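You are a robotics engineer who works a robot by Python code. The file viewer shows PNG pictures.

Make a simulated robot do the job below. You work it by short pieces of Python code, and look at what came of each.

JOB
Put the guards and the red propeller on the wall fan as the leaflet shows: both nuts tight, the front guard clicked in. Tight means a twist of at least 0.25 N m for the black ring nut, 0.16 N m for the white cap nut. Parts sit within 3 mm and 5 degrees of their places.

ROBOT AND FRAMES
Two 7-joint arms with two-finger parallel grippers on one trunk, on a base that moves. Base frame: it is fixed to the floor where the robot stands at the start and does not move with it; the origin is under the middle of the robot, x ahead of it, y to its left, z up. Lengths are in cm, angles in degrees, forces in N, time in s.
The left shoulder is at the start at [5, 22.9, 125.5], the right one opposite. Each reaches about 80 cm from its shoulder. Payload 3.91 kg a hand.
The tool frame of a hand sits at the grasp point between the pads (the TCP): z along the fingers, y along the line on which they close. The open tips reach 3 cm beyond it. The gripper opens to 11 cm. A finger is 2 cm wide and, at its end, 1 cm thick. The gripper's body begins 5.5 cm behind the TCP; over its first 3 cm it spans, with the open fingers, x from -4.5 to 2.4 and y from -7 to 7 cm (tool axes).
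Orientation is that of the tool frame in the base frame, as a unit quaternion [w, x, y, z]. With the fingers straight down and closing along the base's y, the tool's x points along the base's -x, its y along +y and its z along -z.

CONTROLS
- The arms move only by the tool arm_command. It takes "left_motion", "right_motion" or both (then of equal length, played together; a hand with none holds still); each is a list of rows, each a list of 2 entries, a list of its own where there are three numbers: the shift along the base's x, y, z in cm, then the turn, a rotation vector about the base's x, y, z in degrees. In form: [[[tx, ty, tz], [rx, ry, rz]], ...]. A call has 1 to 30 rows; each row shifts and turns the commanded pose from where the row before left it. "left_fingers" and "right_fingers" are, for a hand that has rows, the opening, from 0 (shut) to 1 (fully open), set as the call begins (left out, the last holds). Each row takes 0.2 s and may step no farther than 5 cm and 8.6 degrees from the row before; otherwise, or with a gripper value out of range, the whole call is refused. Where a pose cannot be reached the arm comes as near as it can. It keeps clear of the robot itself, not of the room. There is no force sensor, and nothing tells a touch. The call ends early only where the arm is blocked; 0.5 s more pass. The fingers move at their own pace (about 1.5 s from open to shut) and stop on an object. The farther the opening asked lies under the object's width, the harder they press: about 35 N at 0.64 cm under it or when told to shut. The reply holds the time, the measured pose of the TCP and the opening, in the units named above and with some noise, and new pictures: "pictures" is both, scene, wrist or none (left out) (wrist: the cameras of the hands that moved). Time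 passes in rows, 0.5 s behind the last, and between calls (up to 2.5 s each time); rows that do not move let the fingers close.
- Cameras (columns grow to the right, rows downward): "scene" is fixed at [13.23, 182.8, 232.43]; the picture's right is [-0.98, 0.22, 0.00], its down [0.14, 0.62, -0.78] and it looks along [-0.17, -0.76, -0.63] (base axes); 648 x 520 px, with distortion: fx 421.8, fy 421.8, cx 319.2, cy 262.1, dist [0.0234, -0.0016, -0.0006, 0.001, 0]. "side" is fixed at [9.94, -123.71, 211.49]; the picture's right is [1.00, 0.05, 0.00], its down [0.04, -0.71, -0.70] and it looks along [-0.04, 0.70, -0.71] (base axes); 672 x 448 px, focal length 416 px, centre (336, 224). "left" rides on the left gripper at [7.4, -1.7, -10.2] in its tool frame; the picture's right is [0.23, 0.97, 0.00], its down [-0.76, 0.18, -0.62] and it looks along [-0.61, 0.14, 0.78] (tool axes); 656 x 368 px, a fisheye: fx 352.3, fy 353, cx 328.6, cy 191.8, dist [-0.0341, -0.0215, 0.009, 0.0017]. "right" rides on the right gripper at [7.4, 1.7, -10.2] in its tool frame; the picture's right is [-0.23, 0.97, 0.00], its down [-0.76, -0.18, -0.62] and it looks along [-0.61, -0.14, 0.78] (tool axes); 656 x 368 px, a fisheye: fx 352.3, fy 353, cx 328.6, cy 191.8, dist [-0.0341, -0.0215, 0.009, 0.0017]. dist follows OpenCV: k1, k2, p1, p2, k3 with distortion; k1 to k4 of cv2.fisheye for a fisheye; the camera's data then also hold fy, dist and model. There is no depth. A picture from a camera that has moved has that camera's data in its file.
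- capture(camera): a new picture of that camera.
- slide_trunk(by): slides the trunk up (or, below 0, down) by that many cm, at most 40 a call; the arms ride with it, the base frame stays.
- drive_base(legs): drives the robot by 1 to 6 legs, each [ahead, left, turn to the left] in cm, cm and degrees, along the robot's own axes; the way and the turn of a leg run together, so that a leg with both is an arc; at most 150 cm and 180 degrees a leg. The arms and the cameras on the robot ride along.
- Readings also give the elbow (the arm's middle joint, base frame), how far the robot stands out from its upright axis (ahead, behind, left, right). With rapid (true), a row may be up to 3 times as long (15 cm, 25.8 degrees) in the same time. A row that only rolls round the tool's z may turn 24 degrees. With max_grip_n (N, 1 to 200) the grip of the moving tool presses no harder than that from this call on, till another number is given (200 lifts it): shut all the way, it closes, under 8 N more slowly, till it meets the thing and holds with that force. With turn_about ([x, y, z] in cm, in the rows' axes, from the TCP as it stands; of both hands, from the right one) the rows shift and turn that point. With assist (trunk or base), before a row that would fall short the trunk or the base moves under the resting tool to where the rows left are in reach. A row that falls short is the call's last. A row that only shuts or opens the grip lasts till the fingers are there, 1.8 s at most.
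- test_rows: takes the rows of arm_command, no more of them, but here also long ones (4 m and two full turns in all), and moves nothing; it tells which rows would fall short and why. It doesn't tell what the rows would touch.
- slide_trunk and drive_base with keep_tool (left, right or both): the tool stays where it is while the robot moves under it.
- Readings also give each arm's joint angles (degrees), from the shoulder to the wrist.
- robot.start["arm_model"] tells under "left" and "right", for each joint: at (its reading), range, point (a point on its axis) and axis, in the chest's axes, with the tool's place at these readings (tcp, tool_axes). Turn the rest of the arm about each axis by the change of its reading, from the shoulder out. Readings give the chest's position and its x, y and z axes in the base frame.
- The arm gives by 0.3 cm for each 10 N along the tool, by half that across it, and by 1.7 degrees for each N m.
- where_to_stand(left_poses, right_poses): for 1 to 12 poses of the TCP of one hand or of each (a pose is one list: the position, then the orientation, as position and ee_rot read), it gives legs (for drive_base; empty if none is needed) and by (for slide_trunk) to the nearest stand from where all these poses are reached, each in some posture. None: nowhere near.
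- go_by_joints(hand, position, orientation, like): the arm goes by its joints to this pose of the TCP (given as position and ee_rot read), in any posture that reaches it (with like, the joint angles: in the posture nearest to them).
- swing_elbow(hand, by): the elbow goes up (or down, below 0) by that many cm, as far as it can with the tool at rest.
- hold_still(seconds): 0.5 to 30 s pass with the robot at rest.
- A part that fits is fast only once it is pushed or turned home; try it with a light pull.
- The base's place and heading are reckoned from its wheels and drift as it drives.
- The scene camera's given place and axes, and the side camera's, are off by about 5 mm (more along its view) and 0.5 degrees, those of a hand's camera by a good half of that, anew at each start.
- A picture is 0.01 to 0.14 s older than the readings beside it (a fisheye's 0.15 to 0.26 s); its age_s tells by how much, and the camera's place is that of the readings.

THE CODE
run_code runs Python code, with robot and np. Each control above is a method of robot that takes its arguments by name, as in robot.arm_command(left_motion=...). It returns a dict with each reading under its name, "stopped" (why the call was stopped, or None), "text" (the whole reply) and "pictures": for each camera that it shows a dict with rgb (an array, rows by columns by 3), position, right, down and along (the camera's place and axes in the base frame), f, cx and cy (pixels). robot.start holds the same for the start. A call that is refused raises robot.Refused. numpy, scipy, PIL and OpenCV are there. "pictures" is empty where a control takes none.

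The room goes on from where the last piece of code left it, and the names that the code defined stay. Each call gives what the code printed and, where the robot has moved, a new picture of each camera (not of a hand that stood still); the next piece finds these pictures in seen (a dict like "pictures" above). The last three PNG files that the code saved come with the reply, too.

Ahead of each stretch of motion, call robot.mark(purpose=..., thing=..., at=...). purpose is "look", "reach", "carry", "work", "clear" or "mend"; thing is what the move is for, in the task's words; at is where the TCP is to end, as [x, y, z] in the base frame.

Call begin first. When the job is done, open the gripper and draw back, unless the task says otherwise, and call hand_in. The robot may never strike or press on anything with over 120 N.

Request:
begin()

```text
The code runs in /workdir/runs/start0.
time_s: 0.0
left_position: [46.71, 14.85, 123.3]
left_ee_rot: [0.0, 0.0, 1.0, 0.0]
left_opening: 10.99
left_joint angles: [108.9, 34.3, -85.7, 90.9, -73.7, 104.3, -120.7]
left_elbow: [30.3, 38.4, 134.26]
right_position: [31.03, -16.65, 125.62]
right_ee_rot: [0.0, 0.0, 1.0, 0.0]
right_opening: 11.02
right_joint angles: [107.8, 46.5, -68.9, 122.4, -59.7, 110.5, -96.1]
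right_elbow: [26.46, -44.18, 133.17]
trunk travel left (down, up): [-47.5, 2.8]
robot x, y, heading: [0.13, 0.06, 0.2]
stands out: [51.4, 29.5, 45.1, 50.8]
chest position: [-0.07, -0.04, 125.57]
chest axes: [[1.0, 0.0, 0.0], [0.0, 1.0, 0.0], [0.0, 0.0, 1.0]]
at 0 s; pictures: scene, right, left, side
```

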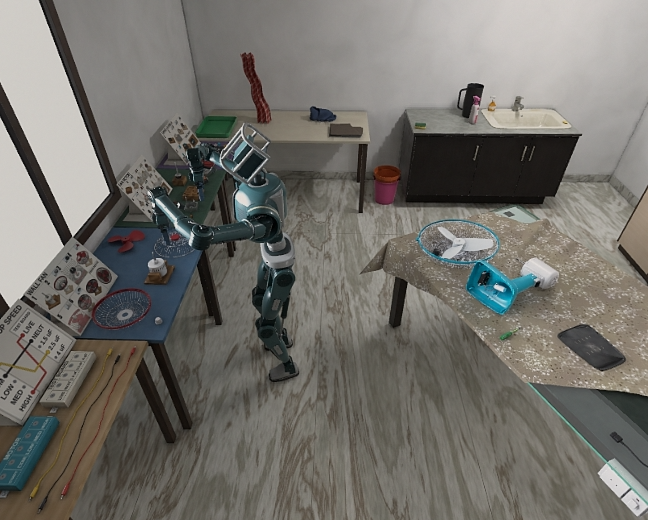

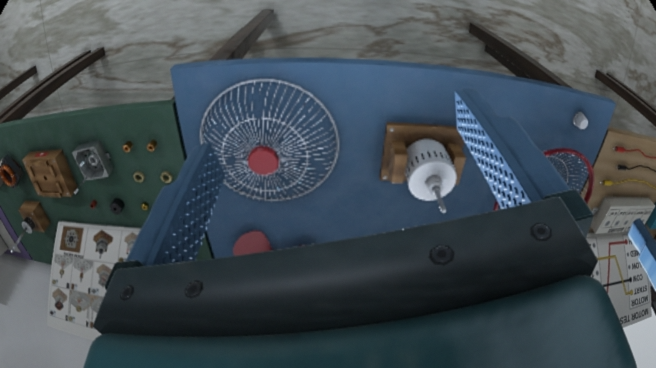

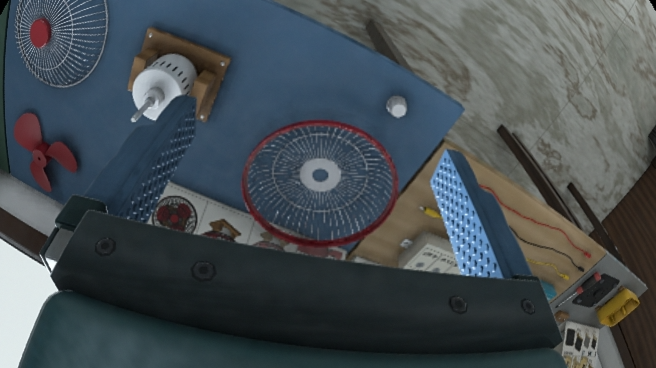

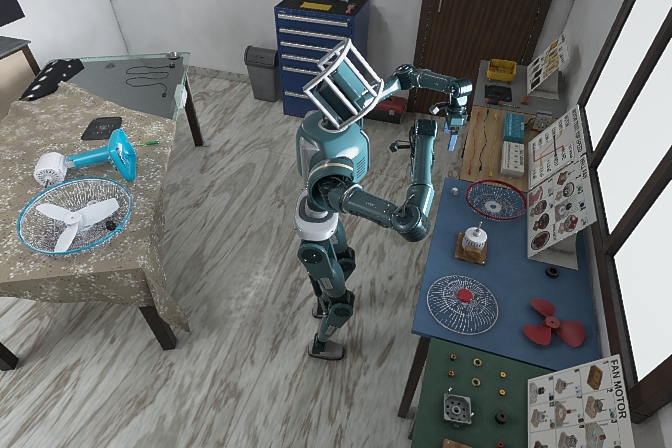

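```python
from PIL import Image
import cv2, os
print(os.getcwd(), os.listdir('.'))
S=robot.start
print(S.keys())
for k,p in S['pictures'].items():
    print(k,{a:(b if a!='rgb' else b.shape) for a,b in p.items()})
print(S['arm_model'])
def crop(p,box,sc,name):
    im=Image.fromarray(p['rgb'] if isinstance(p,dict) else p).crop(box)
    im=im.resize((int(im.width*sc),int(im.height*sc)),Image.LANCZOS); im.save(name); return im
P=S['pictures']
crop(P['scene'],(10,200,210,360),6,'a.png')
crop(P['side'],(410,140,620,370),5,'b.png')
crop(P['left'],(0,0,440,300),3,'c.png')
```

```text
/workdir/runs/start0 ['now.json', '.link', '.new', '.mark', '.shown', 'printed.txt', 'pics']
dict_keys(['stopped', 'text', 'time_s', 'left_position', 'left_ee_rot', 'left_opening', 'left_joint angles', 'left_elbow', 'right_position', 'right_ee_rot', 'right_opening', 'right_joint angles', 'right_elbow', 'trunk travel left (down, up)', 'robot x, y, heading', 'stands out', 'chest position', 'chest axes', 'pictures', 'arm_model'])
scene {'position': array([ 13.23, 182.8 , 232.43]), 'right': array([-0.976 ,  0.2178,  0.    ]), 'down': array([ 0.1375,  0.6162, -0.7755]), 'along': array([-0.1689, -0.7569, -0.6314]), 'f': 421.8, 'cx': 319.2, 'cy': 262.1, 'fy': 421.8, 'dist': array([ 0.0234, -0.0016, -0.0006,  0.001 ,  0.    ]), 'model': 'radial', 'age_s': 0.09, 'rgb': (520, 648, 3)}
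right {'position': array([ 23.86, -14.99, 135.87]), 'right': array([2.274e-01, 9.738e-01, 5.000e-04]), 'down': array([ 0.7612, -0.1781,  0.6237]), 'along': array([ 0.6074, -0.1414, -0.7817]), 'f': 352.3, 'cx': 328.6, 'cy': 191.8, 'fy': 353.0, 'dist': array([-0.0341, -0.0215,  0.009 ,  0.0017]), 'model': 'fisheye', 'age_s': 0.158, 'rgb': (368, 656, 3)}
left {'position': array([ 39.22,  13.12, 133.57]), 'right': array([-0.2274,  0.9738,  0.    ]), 'down': array([0.7615, 0.1777, 0.6233]), 'along': array([ 0.607 ,  0.1417, -0.782 ]), 'f': 352.3, 'cx': 328.6, 'cy': 191.8, 'fy': 353.0, 'dist': array([-0.0341, -0.0215,  0.009 ,  0.0017]), 'model': 'fisheye', 'age_s': 0.217, 'rgb': (368, 656, 3)}
side {'position': array([   9.94, -123.71,  211.49]), 'right': array([0.9986, 0.0538, 0.    ]), 'down': array([ 0.0383, -0.7117, -0.7014]), 'along': array([-0.0377,  0.7004, -0.7127]), 'f': 416.0, 'cx': 336.0, 'cy': 224.0, 'age_s': 0.085, 'rgb': (448, 672, 3)}
{'left': {'at': [108.87, 34.29, -85.73, 90.9, -73.74, 104.34, -120.72], 'range': [[-66.0, 170.0], [-23.0, 147.0], [-147.0, 147.0], [2.0, 144.0], [-164.0, 164.0], [-115.0, 115.0], [-172.0, 172.0]], 'point': [[5.0, 16.46, 0.0], [5.0, 22.9, 0.0], [12.27, 28.14, 2.49], [30.25, 38.72, 8.79], [36.58, 31.83, 11.71], [46.69, 14.84, 16.77], [46.69, 14.84, 11.27]], 'axis': [[0.0, -1.0, 0.0], [-0.3235, 0.0, 0.9462], [-0.7817, -0.5634, -0.2672], [0.3622, -0.0615, -0.9301], [-0.4953, 0.8326, -0.2479], [0.8595, 0.5112, -0.0001], [-0.0001, 0.0003, 1.0]], 'slides': [False, False, False, False, False, False, False], 'tcp': [46.69, 14.84, -2.23], 'tool_axes': [[-1.0, -0.0005, -0.0001], [-0.0005, 1.0, -0.0003], [0.0001, -0.0003, -1.0]]}, 'right': {'at': [107.83, 46.46, -68.92, 122.42, -59.69, 110.54, -96.06], 'range': [[-66.0, 170.0], [-23.0, 147.0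], [-147.0, 147.0], [2.0, 144.0], [-164.0, 164.0], [-115.0, 115.0], [-172.0, 172.0]], 'point': [[5.0, -16.46, 0.0], [5.0, -22.9, 0.0], [11.1, -29.64, 1.96], [26.4, -44.09, 7.64], [29.03, -35.68, 11.95], [31.05, -16.68, 19.11], [31.05, -16.68, 13.61]], 'axis': [[0.0, -1.0, 0.0], [0.3062, 0.0, -0.952], [0.6558, -0.7249, 0.2109], [-0.5339, -0.2478, 0.8084], [0.099, 0.9312, 0.3508], [-0.9944, 0.1057, -0.0001], [0.0, -0.0001, -1.0]], 'slides': [False, False, False, False, False, False, False], 'tcp': [31.05, -16.69, 0.11], 'tool_axes': [[-1.0, 0.0001, 0.0], [0.0001, 1.0, -0.0001], [0.0, -0.0001, -1.0]]}}
at 0 s; pictures: a.png, b.png, c.png
```

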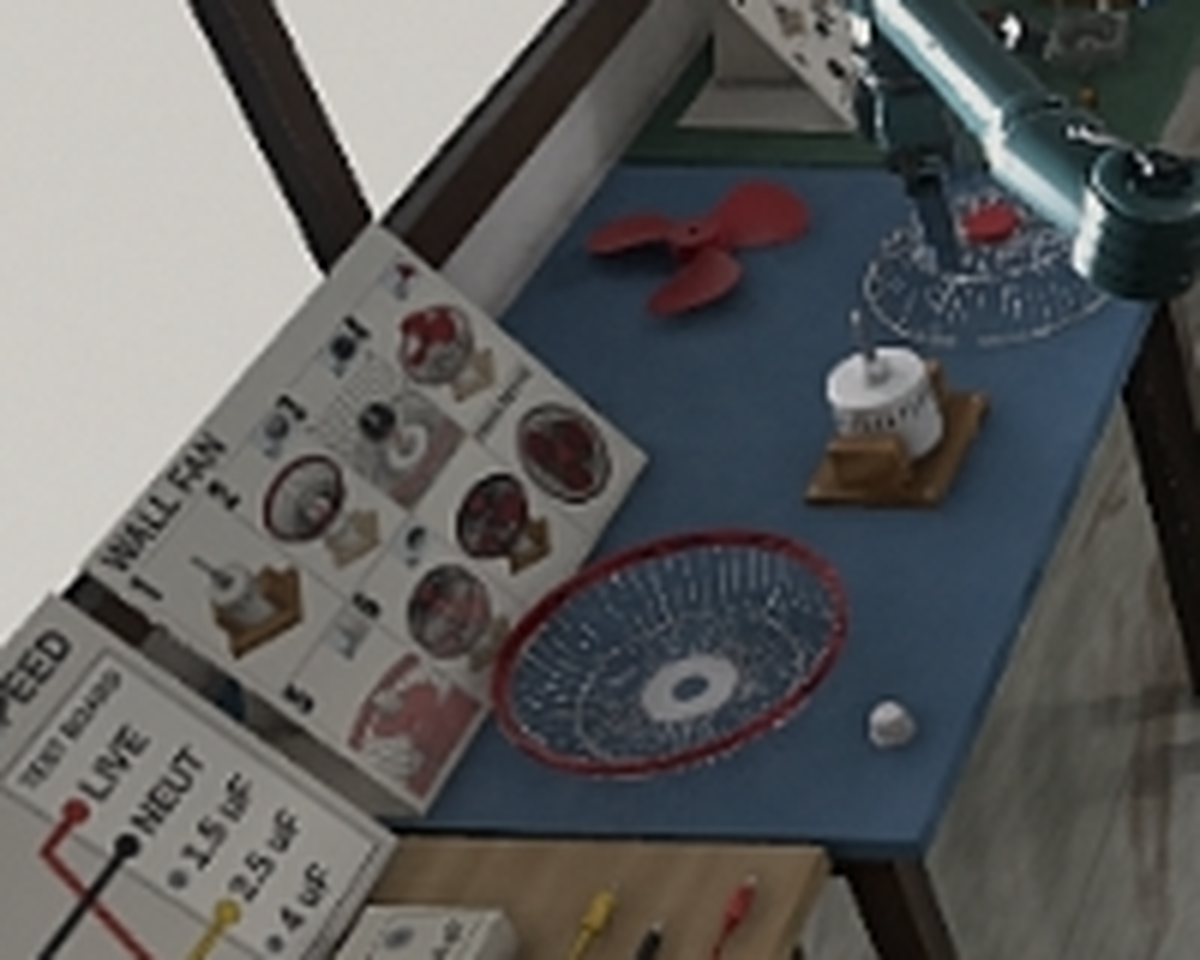

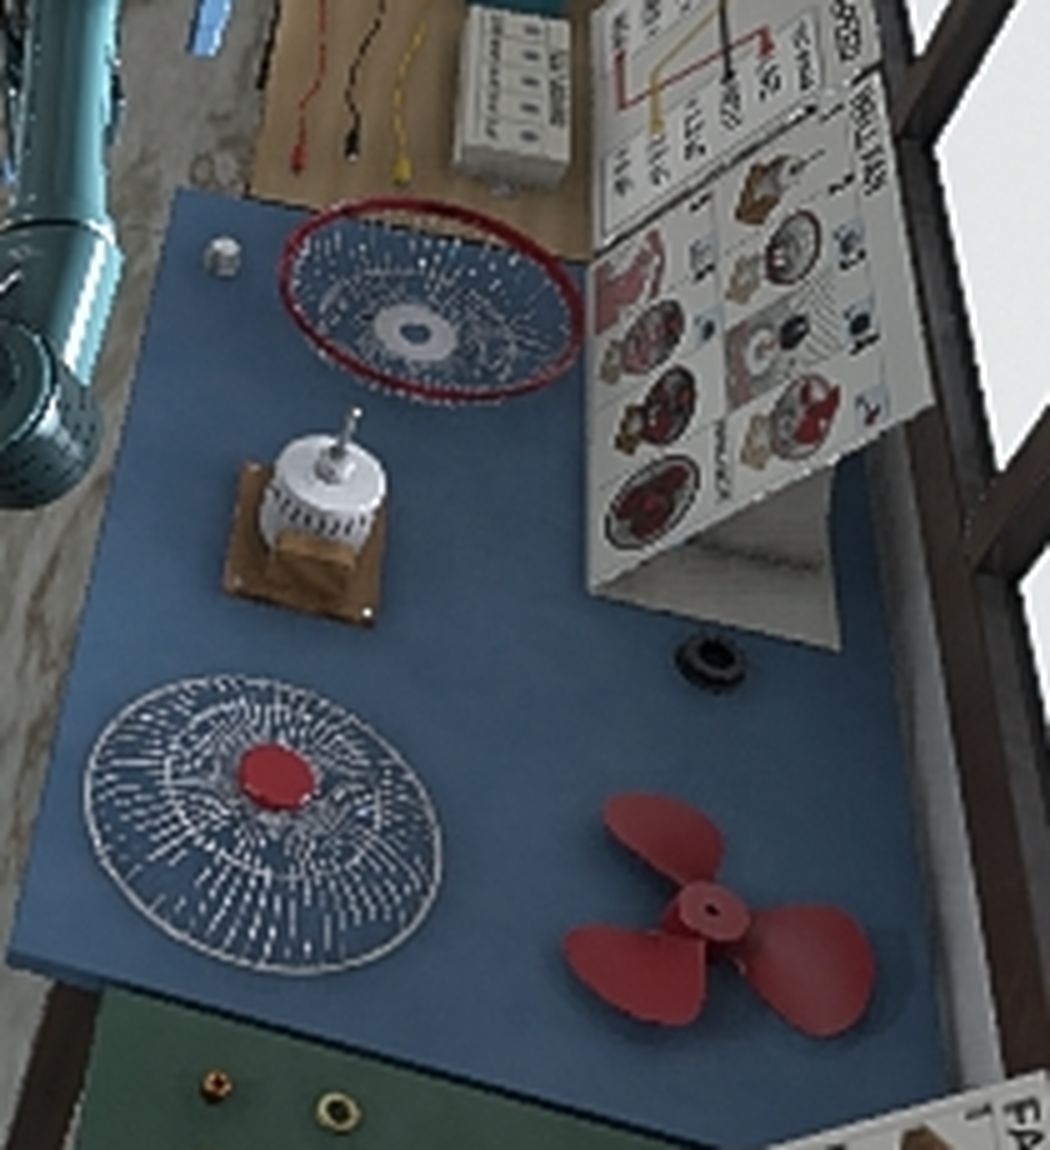

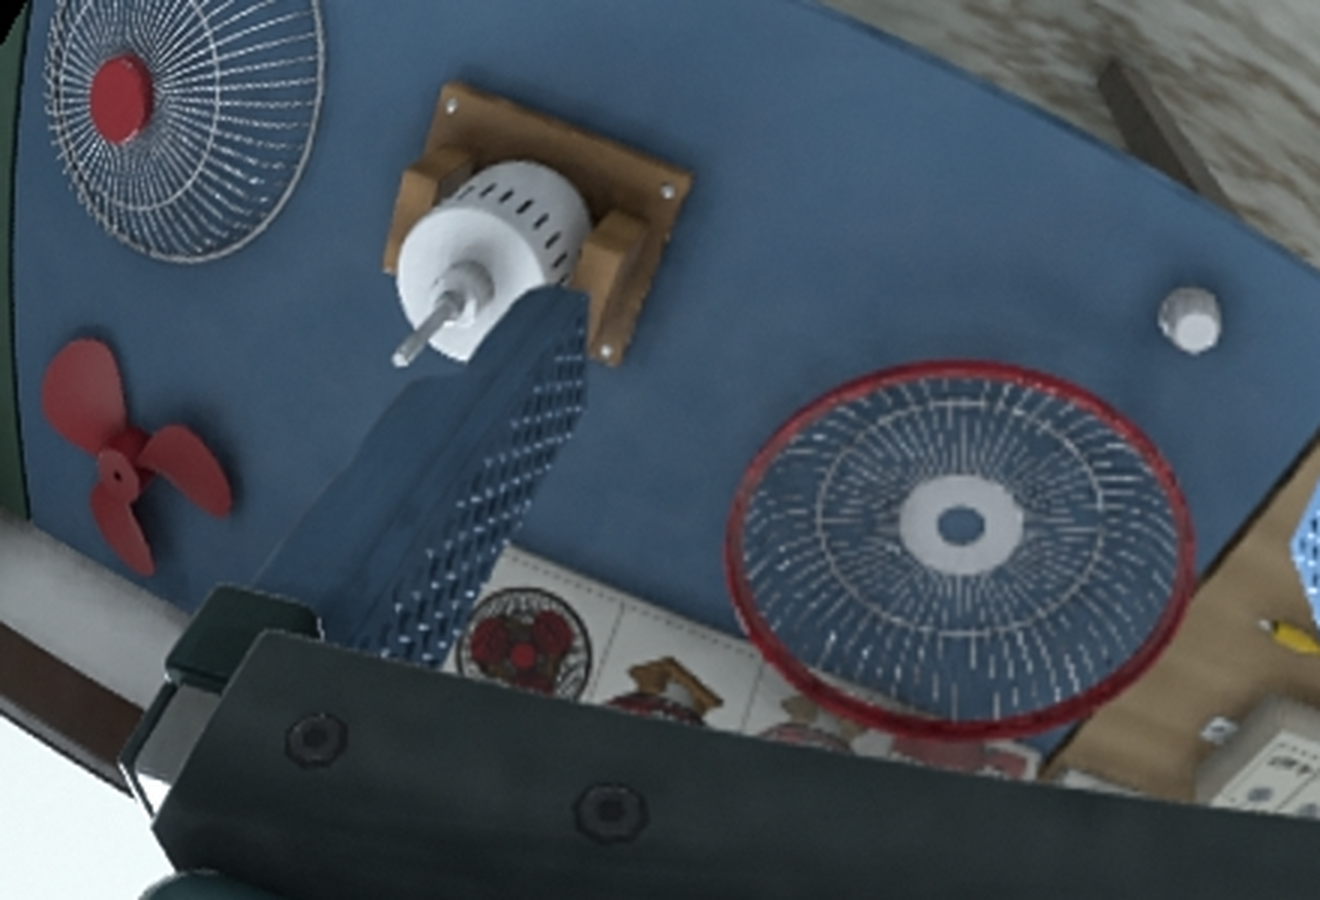

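```python
from scipy.spatial.transform import Rotation as Rot
from scipy.optimize import least_squares
def camR(p): return np.array([p['right'],p['down'],p['along']])
def proj(p,X):
    X=np.atleast_2d(np.array(X,float)); c=(X-p['position'])@camR(p).T
    fx=p['f']; fy=p.get('fy',fx); m=p.get('model')
    if m=='fisheye':
        r=np.hypot(c[:,0],c[:,1]); th=np.arctan2(r,c[:,2]); k=p['dist']
        td=th*(1+k[0]*th**2+k[1]*th**4+k[2]*th**6+k[3]*th**8)
        s=td/np.maximum(r,1e-9); x=c[:,0]*s; y=c[:,1]*s
    else:
        x=c[:,0]/c[:,2]; y=c[:,1]/c[:,2]
        if m=='radial':
            k1,k2,p1,p2,k3=p['dist']; r2=x*x+y*y; g=1+k1*r2+k2*r2**2+k3*r2**3
            x,y=x*g+2*p1*x*y+p2*(r2+2*x*x), y*g+p1*(r2+2*y*y)+2*p2*x*y
    return np.stack([fx*x+p['cx'],fy*y+p['cy']],1)
def rays(p,uv):
    uv=np.atleast_2d(np.array(uv,float)); fx=p['f']; fy=p.get('fy',fx); m=p.get('model')
    x=(uv[:,0]-p['cx'])/fx; y=(uv[:,1]-p['cy'])/fy
    if m=='fisheye':
        td=np.hypot(x,y); k=p['dist']; th=td.copy()
        for i in range(20):
            f=th*(1+k[0]*th**2+k[1]*th**4+k[2]*th**6+k[3]*th**8)-td
            th-=f/(1+3*k[0]*th**2+5*k[1]*th**4+7*k[2]*th**6+9*k[3]*th**8)
        s=np.sin(th)/np.maximum(td,1e-9); d=np.stack([x*s,y*s,np.cos(th)],1)
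    else:
        if m=='radial':
            K=np.array([[fx,0,p['cx']],[0,fy,p['cy']],[0,0,1]])
            u=cv2.undistortPoints(uv.reshape(-1,1,2),K,np.array(p['dist'])).reshape(-1,2); x=u[:,0]; y=u[:,1]
        d=np.stack([x,y,np.ones_like(x)],1)
    d=d@camR(p); return d/np.linalg.norm(d,axis=1,keepdims=True)
def onz(p,uv,z):
    d=rays(p,uv); t=(z-p['position'][2])/d[:,2]; return p['position']+d*t[:,None]
def tri(obs):
    A=np.zeros((3,3)); b=np.zeros(3)
    for p,uv in obs:
        d=rays(p,uv)[0]; M=np.eye(3)-np.outer(d,d); A+=M; b+=M@p['position']
    X=np.linalg.solve(A,b)
    return X,[np.round(proj(p,X)[0]-uv,1) for p,uv in obs]
def cap(cam,n=1):
    ps=[]
    for i in range(n):
        r=robot.capture(camera=cam); ps.append(r['pictures'][cam])
    p=dict(ps[-1]); p['rgb']=np.mean([q['rgb'].astype(float) for q in ps],0).round().astype(np.uint8)
    for k in ['position','right','down','along']: p[k]=np.mean([q[k] for q in ps],0)
    return p
np.set_printoptions(precision=2,suppress=True,linewidth=160)
P0={c:cap(c,6) for c in ['scene','side','left','right']}
print(robot.capture(camera='side')['text'])
def rect(p,O,U,V,w,h,sc):
    # plane image: O + u*U + v*V
    u,v=np.meshgrid(np.arange(int(w*sc))/sc,np.arange(int(h*sc))/sc)
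    X=np.array(O)+u[...,None]*np.array(U)+v[...,None]*np.array(V)
    uv=proj(p,X.reshape(-1,3)).reshape(u.shape+(2,)).astype(np.float32)
    return cv2.remap(p['rgb'],uv[...,0],uv[...,1],cv2.INTER_CUBIC)
def warp(p,q,w=1200,h=800):
    M=cv2.getPerspectiveTransform(np.float32(q),np.float32([[0,0],[w,0],[w,h],[0,h]]))
    return cv2.warpPerspective(p['rgb'],M,(w,h),flags=cv2.INTER_LANCZOS4)
q=np.array([[85,570],[378,222],[648,458],[420,818]])/6+[10,200]-0.5
Image.fromarray(warp(P0['scene'],q)).save('a.png')
q=np.array([[880,65],[935,405],[588,592],[590,258]])/5+[410,140]-0.5
Image.fromarray(warp(P0['side'],q)).save('b.png')
crop(P0['right'],(160,40,620,280),3,'c.png')
```

```text
taken
at 0 s; pictures: a.png, b.png, c.png
```

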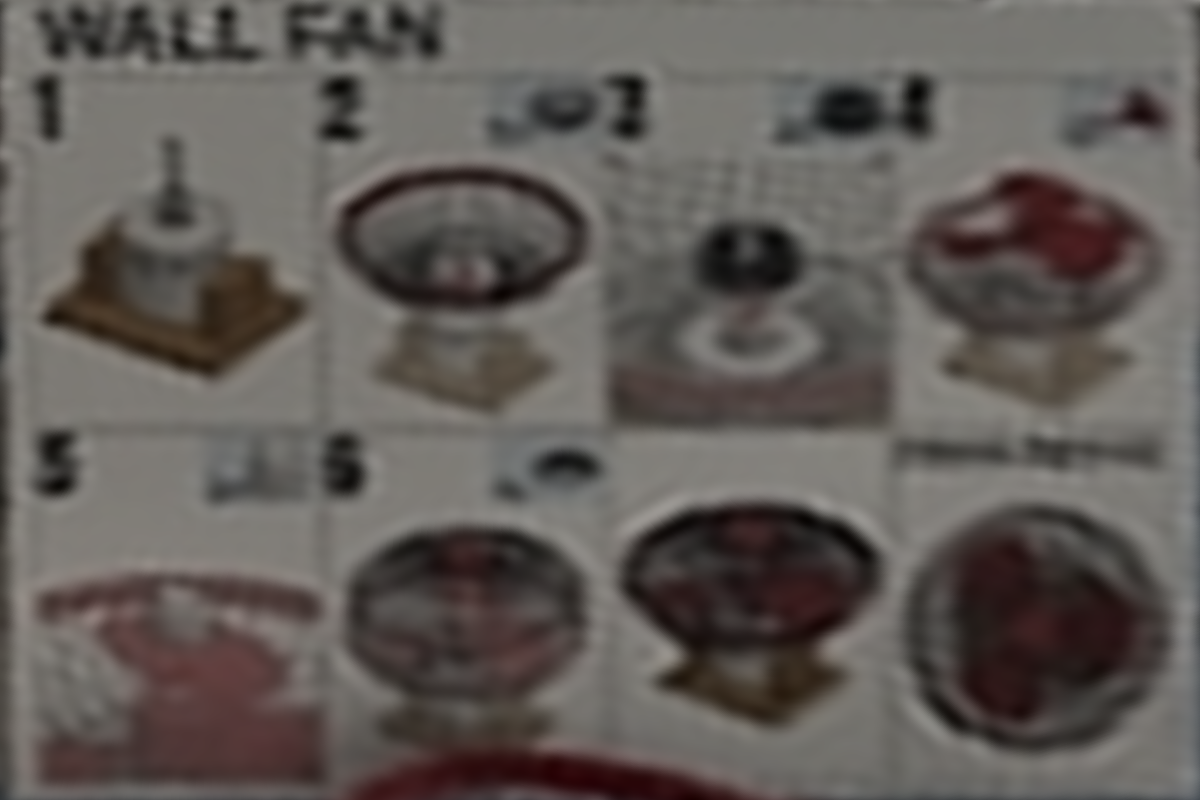

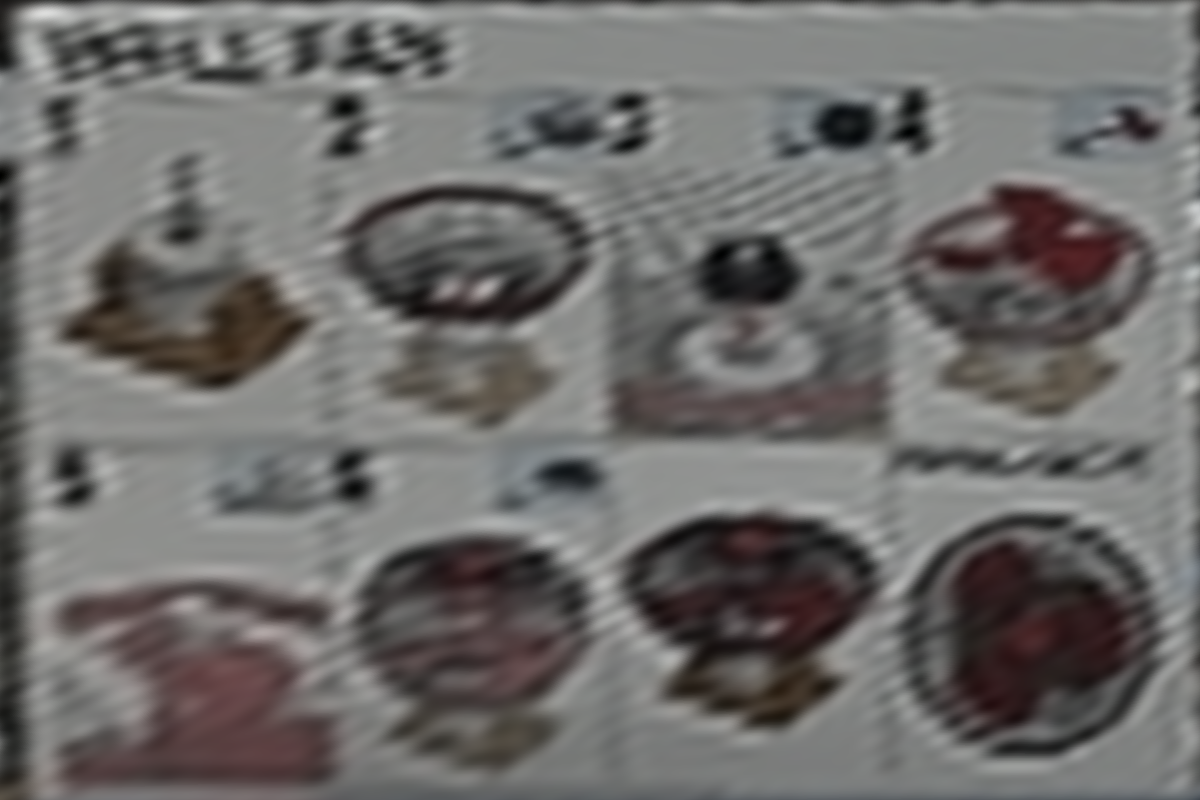

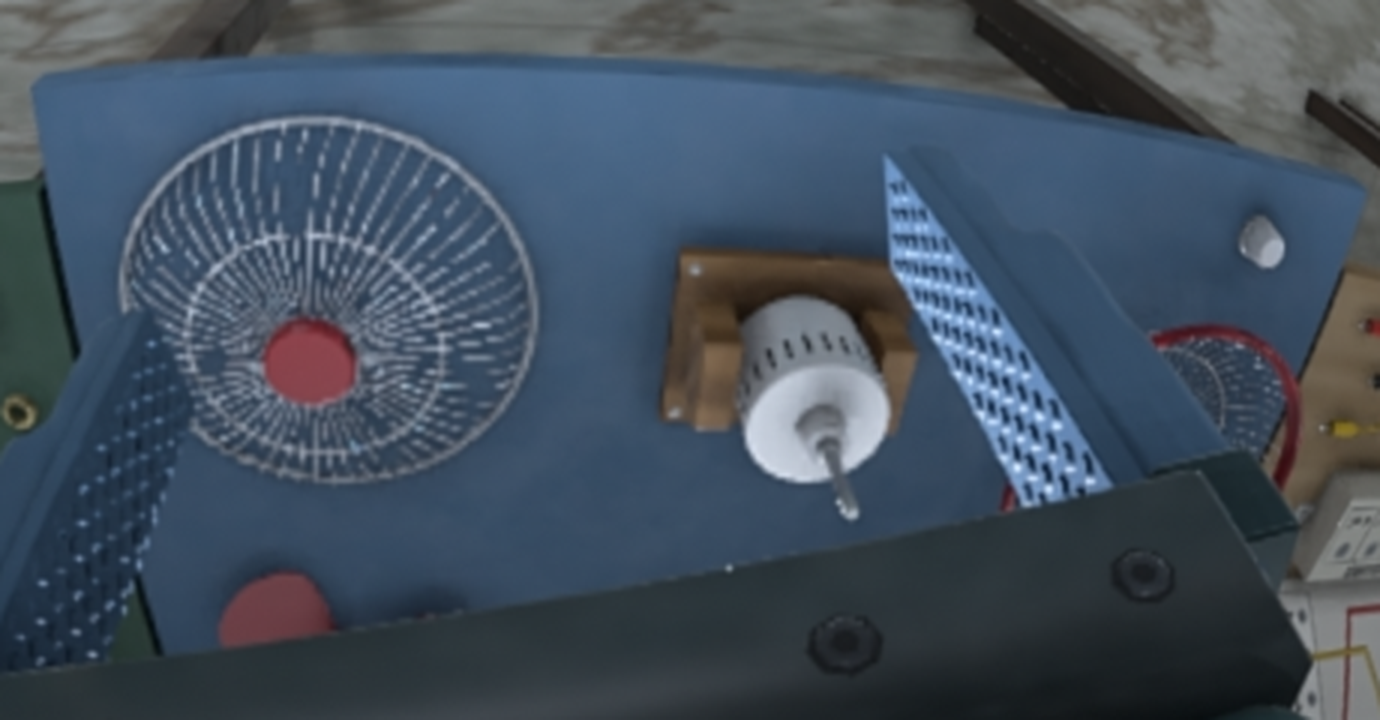

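```python
def L(u,v): return (P0['left'],np.array([u/3-.5,v/3-.5]))
def R_(u,v): return (P0['right'],np.array([160+u/3-.5,40+v/3-.5]))
def SD(u,v): return (P0['side'],np.array([410+u/5-.5,140+v/5-.5]))
def SC(u,v): return (P0['scene'],np.array([10+u/6-.5,200+v/6-.5]))
pts={'screw n-':[L(452,104),R_(695,269),SD(238,582)],
'screw n+':[L(668,190),SD(255,467)],
'screw f-':[R_(674,412),SD(368,612)],
'tip':[L(400,358),R_(850,514),SD(357,412),SC(856,316)],
'capnut top':[L(1196,328),R_(1268,250),SD(224,250),SC(890,715)],
'badge':[L(115,100),R_(309,366),SD(276,774),SC(990,219)],
'rear hole':[L(961,526),SD(415,332),SC(689,689)],
'prop top':[L(117,476),SD(713,909),SC(693,231)],
'corner n-':[R_(35,88),SD(10,955)],
'corner n+':[R_(1365,190),SD(178,188),SC(920,845)],
'motor top':[L(466,285),R_(817,421),SD(331,472),SC(878,378)],
'leaf BR':[L(510,545),SD(588,592),SC(648,458)],
'leaf TR':[SD(935,405),SC(378,222)],
'leaf TL':[SD(880,65),SC(85,570)],
'leaf BL':[SD(590,258),SC(420,818)],
}
for k,o in pts.items(): print(k,*tri(o))
```

```text
screw n- [ 53.85 -11.67  82.58] [array([ 3. , -2.7]), array([-4.4, -1.3]), array([ 1.9, -1.4])]
screw n+ [57.13  0.76 82.58] [array([ 0.9, -4.6]), array([ 1.8, -0.4])]
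screw f- [ 63.91 -13.8   81.77] [array([-1.8, -3.3]), array([ 1.5, -1. ])]
tip [60.55 -6.56 97.49] [array([ 4.6, -4.8]), array([-4.5, -2.5]), array([ 1.6, -1.7]), array([-0.6, -0.7])]
capnut top [58.47 29.15 83.39] [array([ 2. , -4.9]), array([-2.9, -1.4]), array([ 1.7, -1.7]), array([-0.5, -0. ])]
badge [ 52.35 -33.8   87.16] [array([ 3.2, -2.5]), array([-4.6, -1.6]), array([ 2.2, -1.4]), array([-0.1, -0.1])]
rear hole [75.1  20.17 81.31] [array([ 1.6, -5.2]), array([ 2. , -0.6]), array([-0.1, -0.4])]
prop top [ 81.48 -42.25  84.74] [array([ 1.8, -3.2]), array([ 1.9, -0.5]), array([ 0. , -0.7])]
corner n- [ 33.33 -45.76  79.9 ] [array([-1.2, -3.9]), array([ 2.2, -0.1])]
corner n+ [55.8  41.29 80.87] [array([-2.5, -2.6]), array([ 0.8, -1.5]), array([-0.1, -0. ])]
motor top [60.27 -6.55 90.4 ] [array([ 4.4, -4.6]), array([-3.6, -1. ]), array([ 1.7, -1.2]), array([-0.4, -0.6])]
leaf BR [82.68 -9.74 81.45] [array([-3.6, -6.9]), array([ 1.9, -2.3]), array([-0.9,  1. ])]
leaf TR [ 96.76 -14.38 107.12] [array([ 0.3, -0.1]), array([0.2, 0.1])]
leaf TL [107.45  26.69 107.28] [array([-0.1,  0.1]), array([-0.2, -0.1])]
leaf BL [92.97 30.81 81.62] [array([ 0.5, -0.2]), array([0.5, 0.1])]
at 0 s; pictures: none, as the robot has not moved
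```

```python
def draw(p,pts,box,sc,name,col=(255,255,0),r=2):
    im=np.array(Image.fromarray(p['rgb']).crop(box).resize((int((box[2]-box[0])*sc),int((box[3]-box[1])*sc)),Image.LANCZOS))
    if not isinstance(pts,list) or not isinstance(pts[0],tuple): pts=[(pts,col)]
    for X,c in pts:
        for u,v in proj(p,X):
            cv2.circle(im,(int(round((u+.5-box[0])*sc)),int(round((v+.5-box[1])*sc))),r,c,-1)
    Image.fromarray(im).save(name)
g=np.array([[x,-10,z] for x in (0,10,20) for z in range(0,130,10)])
draw(P0['side'],g,(260,80,480,380),4,'a.png')
g=np.array([[x,10,z] for x in (0,10,20) for z in range(0,130,10)])
draw(P0['scene'],g,(130,150,330,400),4,'b.png')
print(onz(P0['side'],SD(712,655)[1],82.3))
t=np.radians(-14.5); EU=np.array([np.cos(t),np.sin(t),0]); EV=np.array([-np.sin(t),np.cos(t),0])
q0=(Rot.from_euler('z',-14.5,degrees=True)*Rot.from_quat([0,1,0,0]))
def Q(yaw,tilt=0):
    r=Rot.from_euler('z',yaw,degrees=True)*Rot.from_euler('y',-tilt,degrees=True)*Rot.from_quat([0,1,0,0]); x,y,z,w=r.as_quat(); return [w,x,y,z]
print(robot.where_to_stand(left_poses=[[72,7,90]+Q(-14.5),[58.5,29.2,85]+Q(0),[60.3,-6.5,101]+Q(0)],right_poses=[[81.5,-42.3,86]+Q(-14.5),[80,-21,84]+Q(-14.5),[60.3,-6.5,94]+Q(0),[52.3,-33.8,89]+Q(0)]))
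```

```text
[[ 89.12 -17.76  82.3 ]]
{'stopped': None, 'text': 'legs: [[22.5, -7.5, 0.0]]\nby: -20.0', 'legs': [[22.5, -7.5, 0.0]], 'by': -20.0, 'pictures': {}}
at 0 s; pictures: scene, side, a.png, b.png
```

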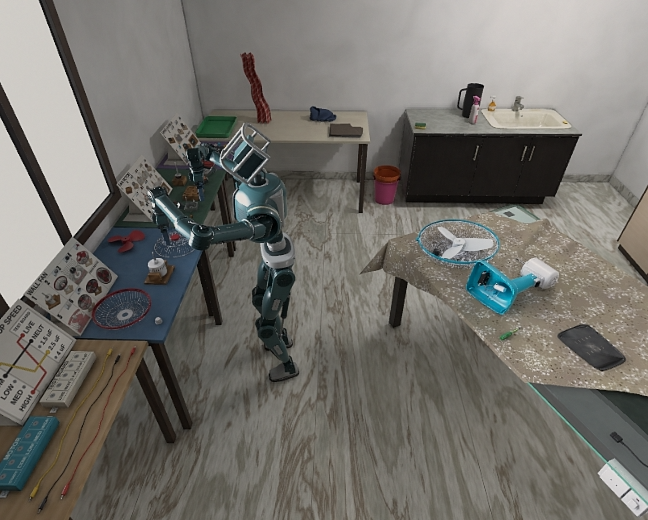

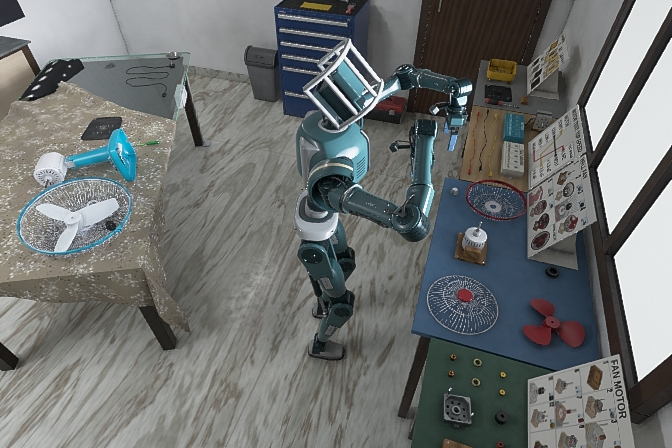

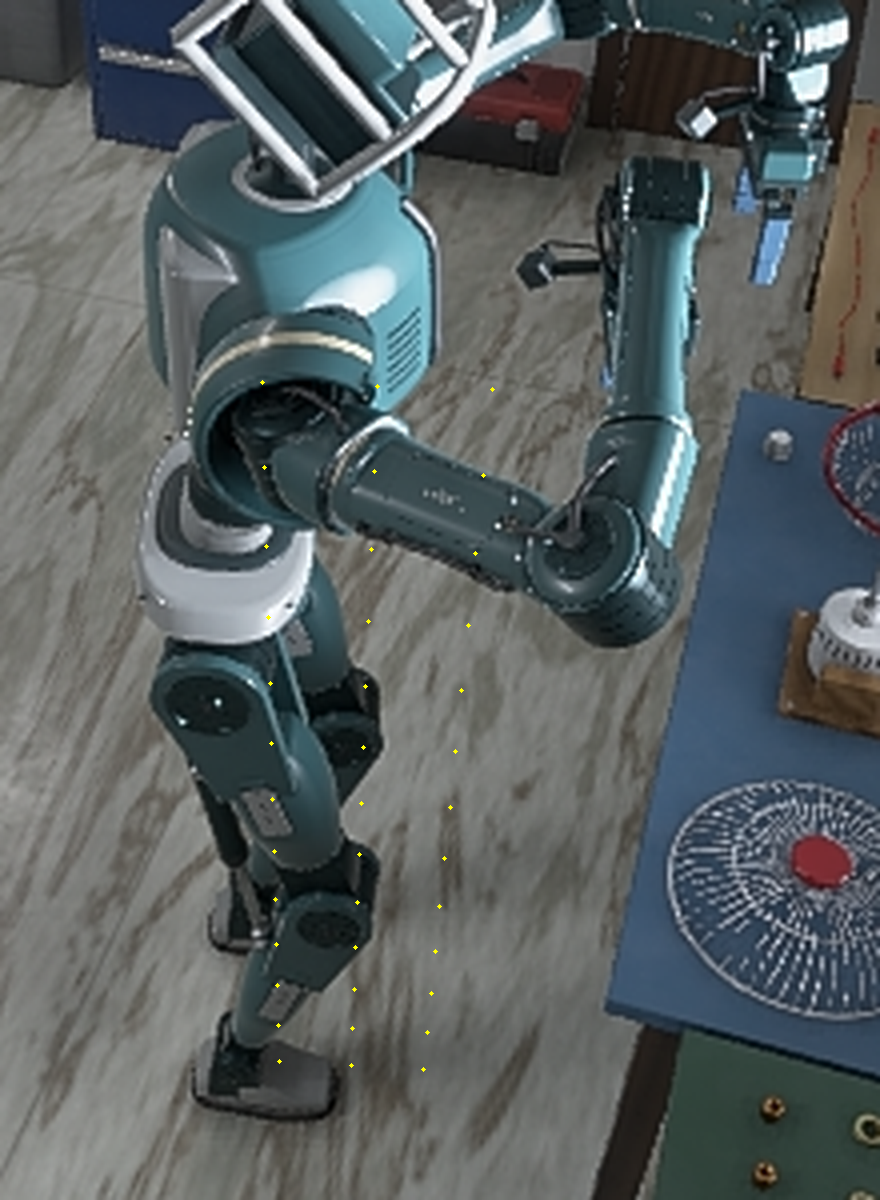

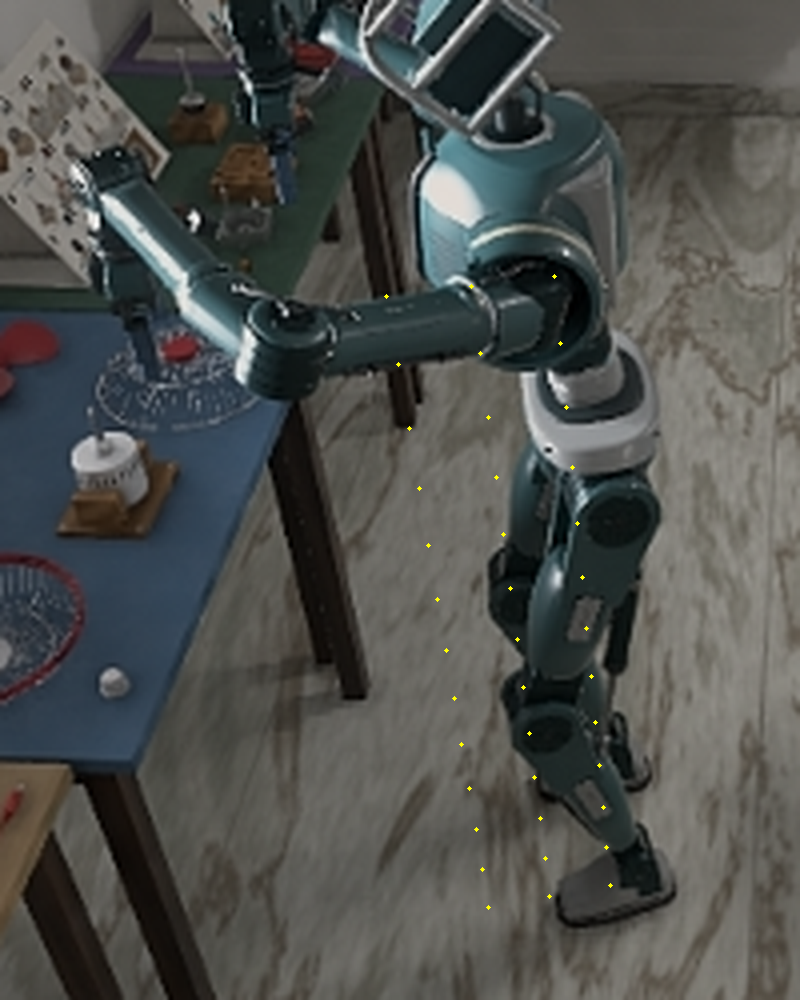

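```python
crop(P0['left'],(0,0,656,368),2.4,'a.png'); crop(P0['right'],(0,0,656,368),2.4,'b.png')
a=np.array(crop(P0['side'],(420,60,500,170),8,'c.png')); b=np.array(crop(P0['scene'],(130,130,230,240),8,'c.png'))
Image.fromarray(np.hstack([a,b])).save('c.png')
AM=S['arm_model']
def fk(h,q):
    m=AM[h]; R=np.eye(3); t=np.zeros(3); pts=[]
    for i in range(7):
        p=np.array(m['point'][i]); pts.append(R@p+t)
        Ri=Rot.from_rotvec(np.array(m['axis'][i])/np.linalg.norm(m['axis'][i])*np.radians(q[i]-m['at'][i])).as_matrix()
        t=R@(p-Ri@p)+t; R=R@Ri
    return R@np.array(m['tcp'])+t, R@np.array(m['tool_axes']).T, np.array(pts)
for j4 in (2,10,20,30,40,50):
    q=list(AM['right']['at']); q[3]=j4; _,_,pp=fk('right',q); print(j4,np.linalg.norm(pp[5]-pp[1]))
```

```text
2 61.074304525601335
10 61.13026589265218
20 60.78162501161169
30 59.97052502602351
40 58.70314409629168
50 56.98913647181365
at 0 s; pictures: a.png, b.png, c.png
```

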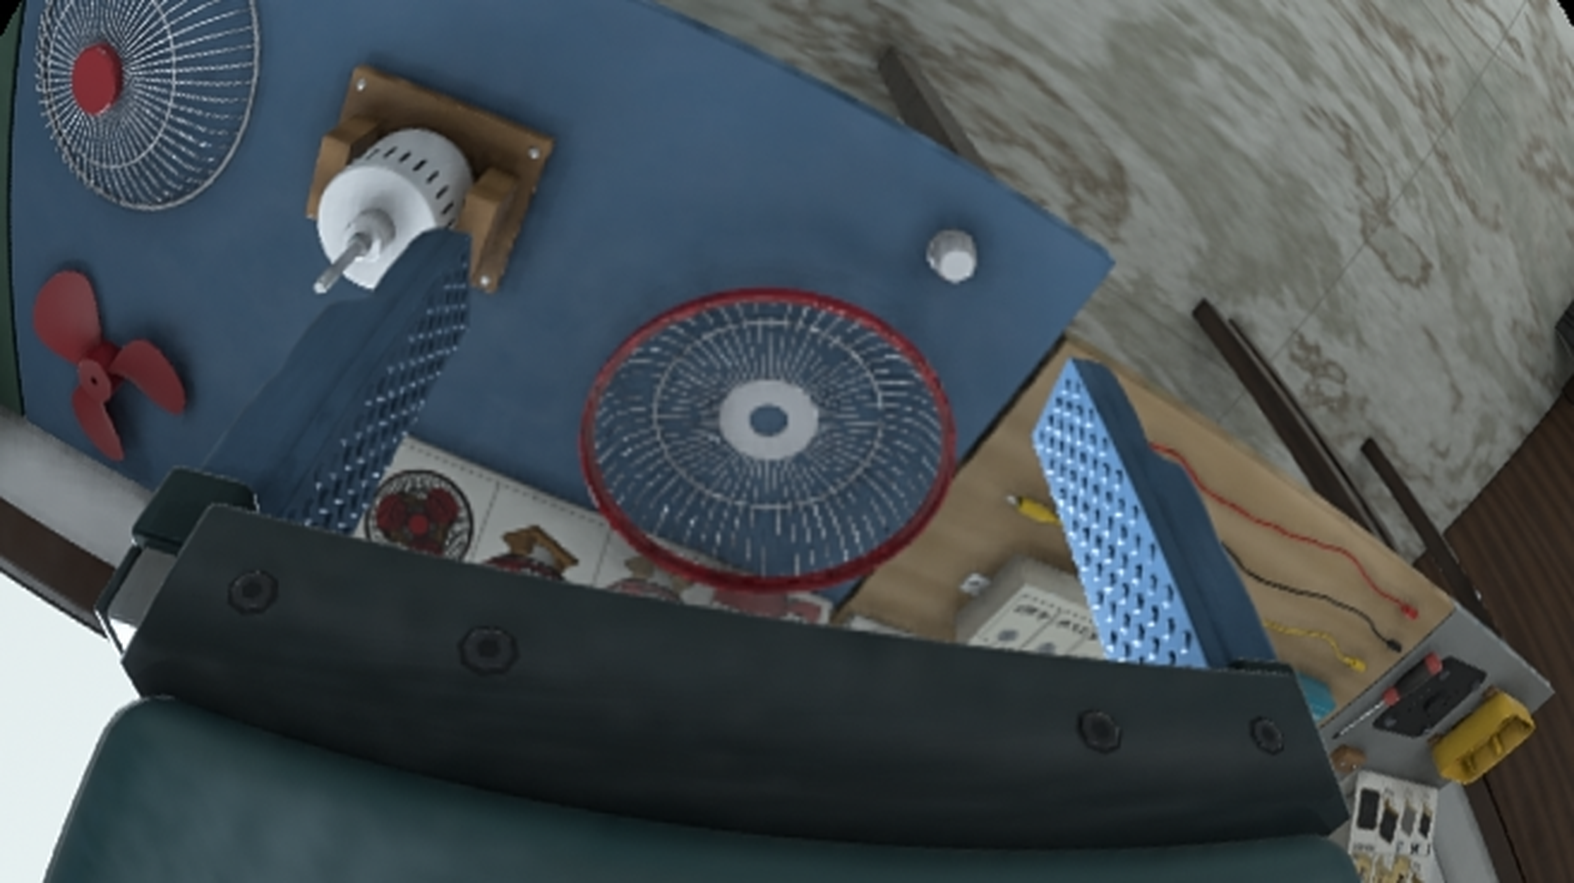

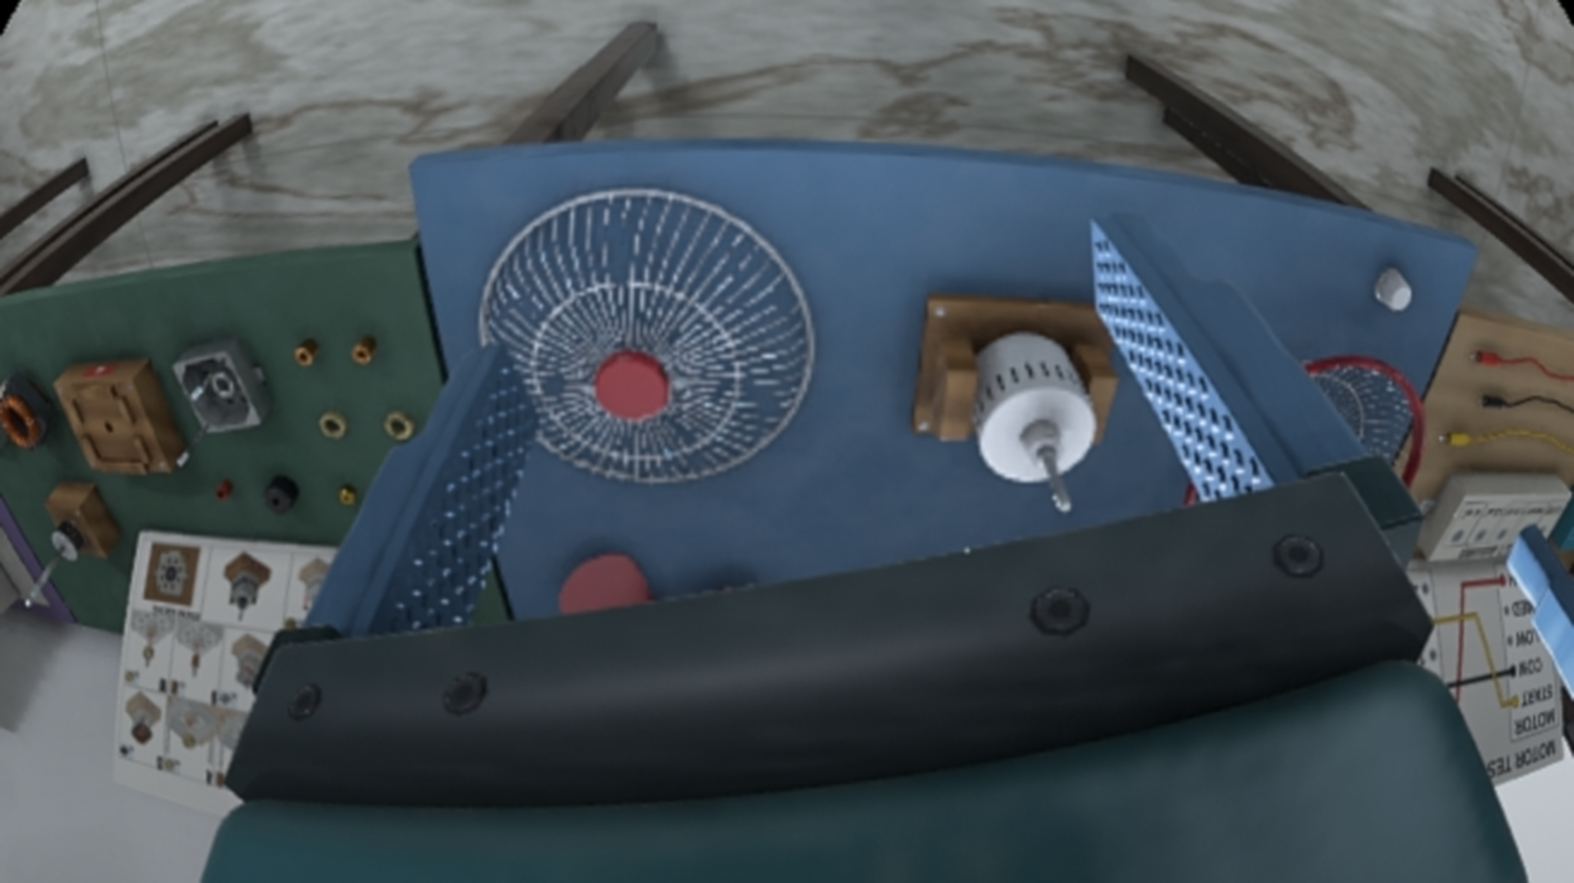

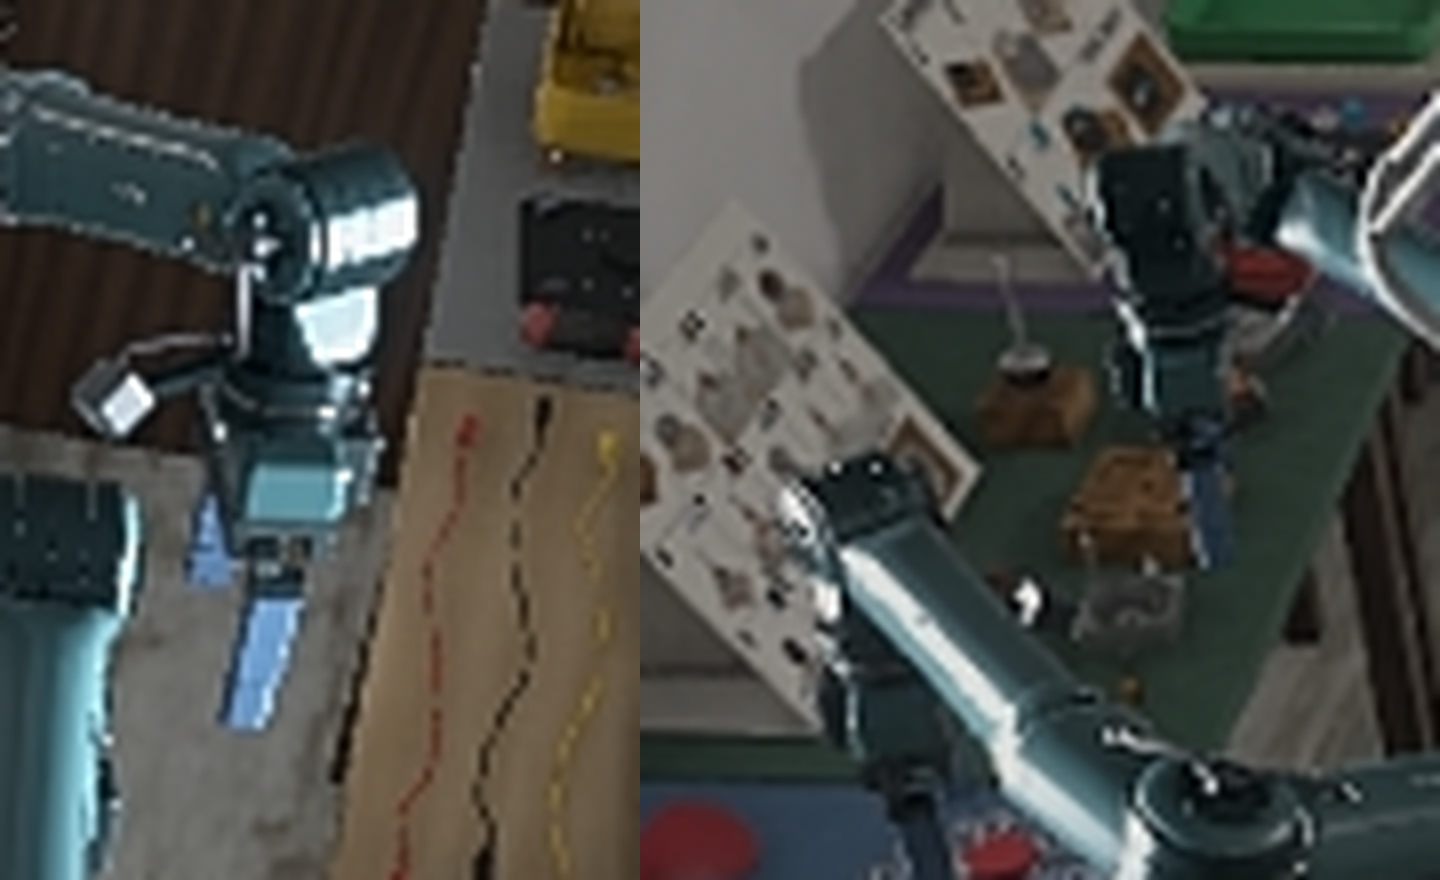

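```python
def q2R(q): return Rot.from_quat([q[1],q[2],q[3],q[0]]).as_matrix()
def R2q(R): x,y,z,w=Rot.from_matrix(R).as_quat(); return [w,x,y,z]
def totool(p,pos,R):
    o=dict(p); o['position']=R.T@(p['position']-np.array(pos))
    for k in ['right','down','along']: o[k]=R.T@p[k]
    return o
TC={h:totool(S['pictures'][h],S[h+'_position'],q2R(S[h+'_ee_rot'])) for h in ['left','right']}
for h in TC: print(h,[np.round(TC[h][k],4).tolist() for k in ['position','right','down','along']])
def a_(u,v): return np.array([u/2.4-.5,v/2.4-.5])
G={'s1':((252,590),(304,700)),'s2':((488,649),(465,692)),'s3':((1099,730),(1059,610)),'s4':((1267,734),(1298,555)),
'rail-':((212,505),(277,647)),'rail+':((1293,676),(1343,474)),'tip+ near':((1072,359),(1091,219)),'tip+ far':((1033,437),(1096,310)),'tip- near':((469,235),(503,343)),'body-':((135,698),(240,803)),'body+':((1335,838),(1415,661))}
for k,(a,b) in G.items(): print(k,*tri([(TC['left'],a_(*a)),(TC['right'],a_(*b))]))
for h,i in (('left',0),('right',1)):
    print(h,proj(TC[h],[[1,5.5,3],[-1,5.5,3],[1,-5.5,3],[-1,-5.5,3]])*2.4+1.2)
```

```text
left [[7.49, -1.73, -10.27], [0.2274, 0.9738, 0.0], [-0.7615, 0.1777, -0.6233], [-0.607, 0.1417, 0.782]]
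right [[7.17, 1.66, -10.25], [-0.2274, 0.9738, -0.0005], [-0.7612, -0.1781, -0.6237], [-0.6074, -0.1414, 0.7817]]
s1 [ 1.11 -5.71 -5.49] [array([ 1.4, -4.5]), array([-0.1,  4. ])]
s2 [ 1.35 -3.06 -5.68] [array([ 1.3, -4.7]), array([-0. ,  4.4])]
s3 [ 1.86  2.62 -6.07] [array([ 1. , -4.1]), array([0.3, 5. ])]
s4 [ 2.02  4.71 -6.2 ] [array([ 0.8, -3.4]), array([0.3, 4.5])]
rail- [ 0.99 -6.87 -4.43] [array([ 1.1, -3.5]), array([-0. ,  3.1])]
rail+ [ 1.88  5.72 -5.25] [array([ 0.6, -2.4]), array([0.2, 3.1])]
tip+ near [0.38 5.93 4.07] [array([ 0.3, -1. ]), array([0.1, 1.1])]
tip+ far [-1.8   5.99  4.28] [array([ 0.5, -1.5]), array([0.1, 1.7])]
tip- near [-0.65 -7.05  6.17] [array([ 0.2, -0.6]), array([0.1, 0.6])]
body- [ 0.76 -6.65 -6.89] [array([ 2.5, -6.6]), array([-0.8,  5.8])]
body+ [ 1.96  5.3  -7.5 ] [array([ 0.7, -4.2]), array([0.4, 5.7])]
left [[1081.04  354.33]
 [1042.08  435.74]
 [ 497.07  233.6 ]
 [ 491.66  329.46]]
right [[1085.06  216.66]
 [1090.82  314.31]
 [ 494.67  339.94]
 [ 533.98  422.98]]
at 0 s; pictures: none, as the robot has not moved
```

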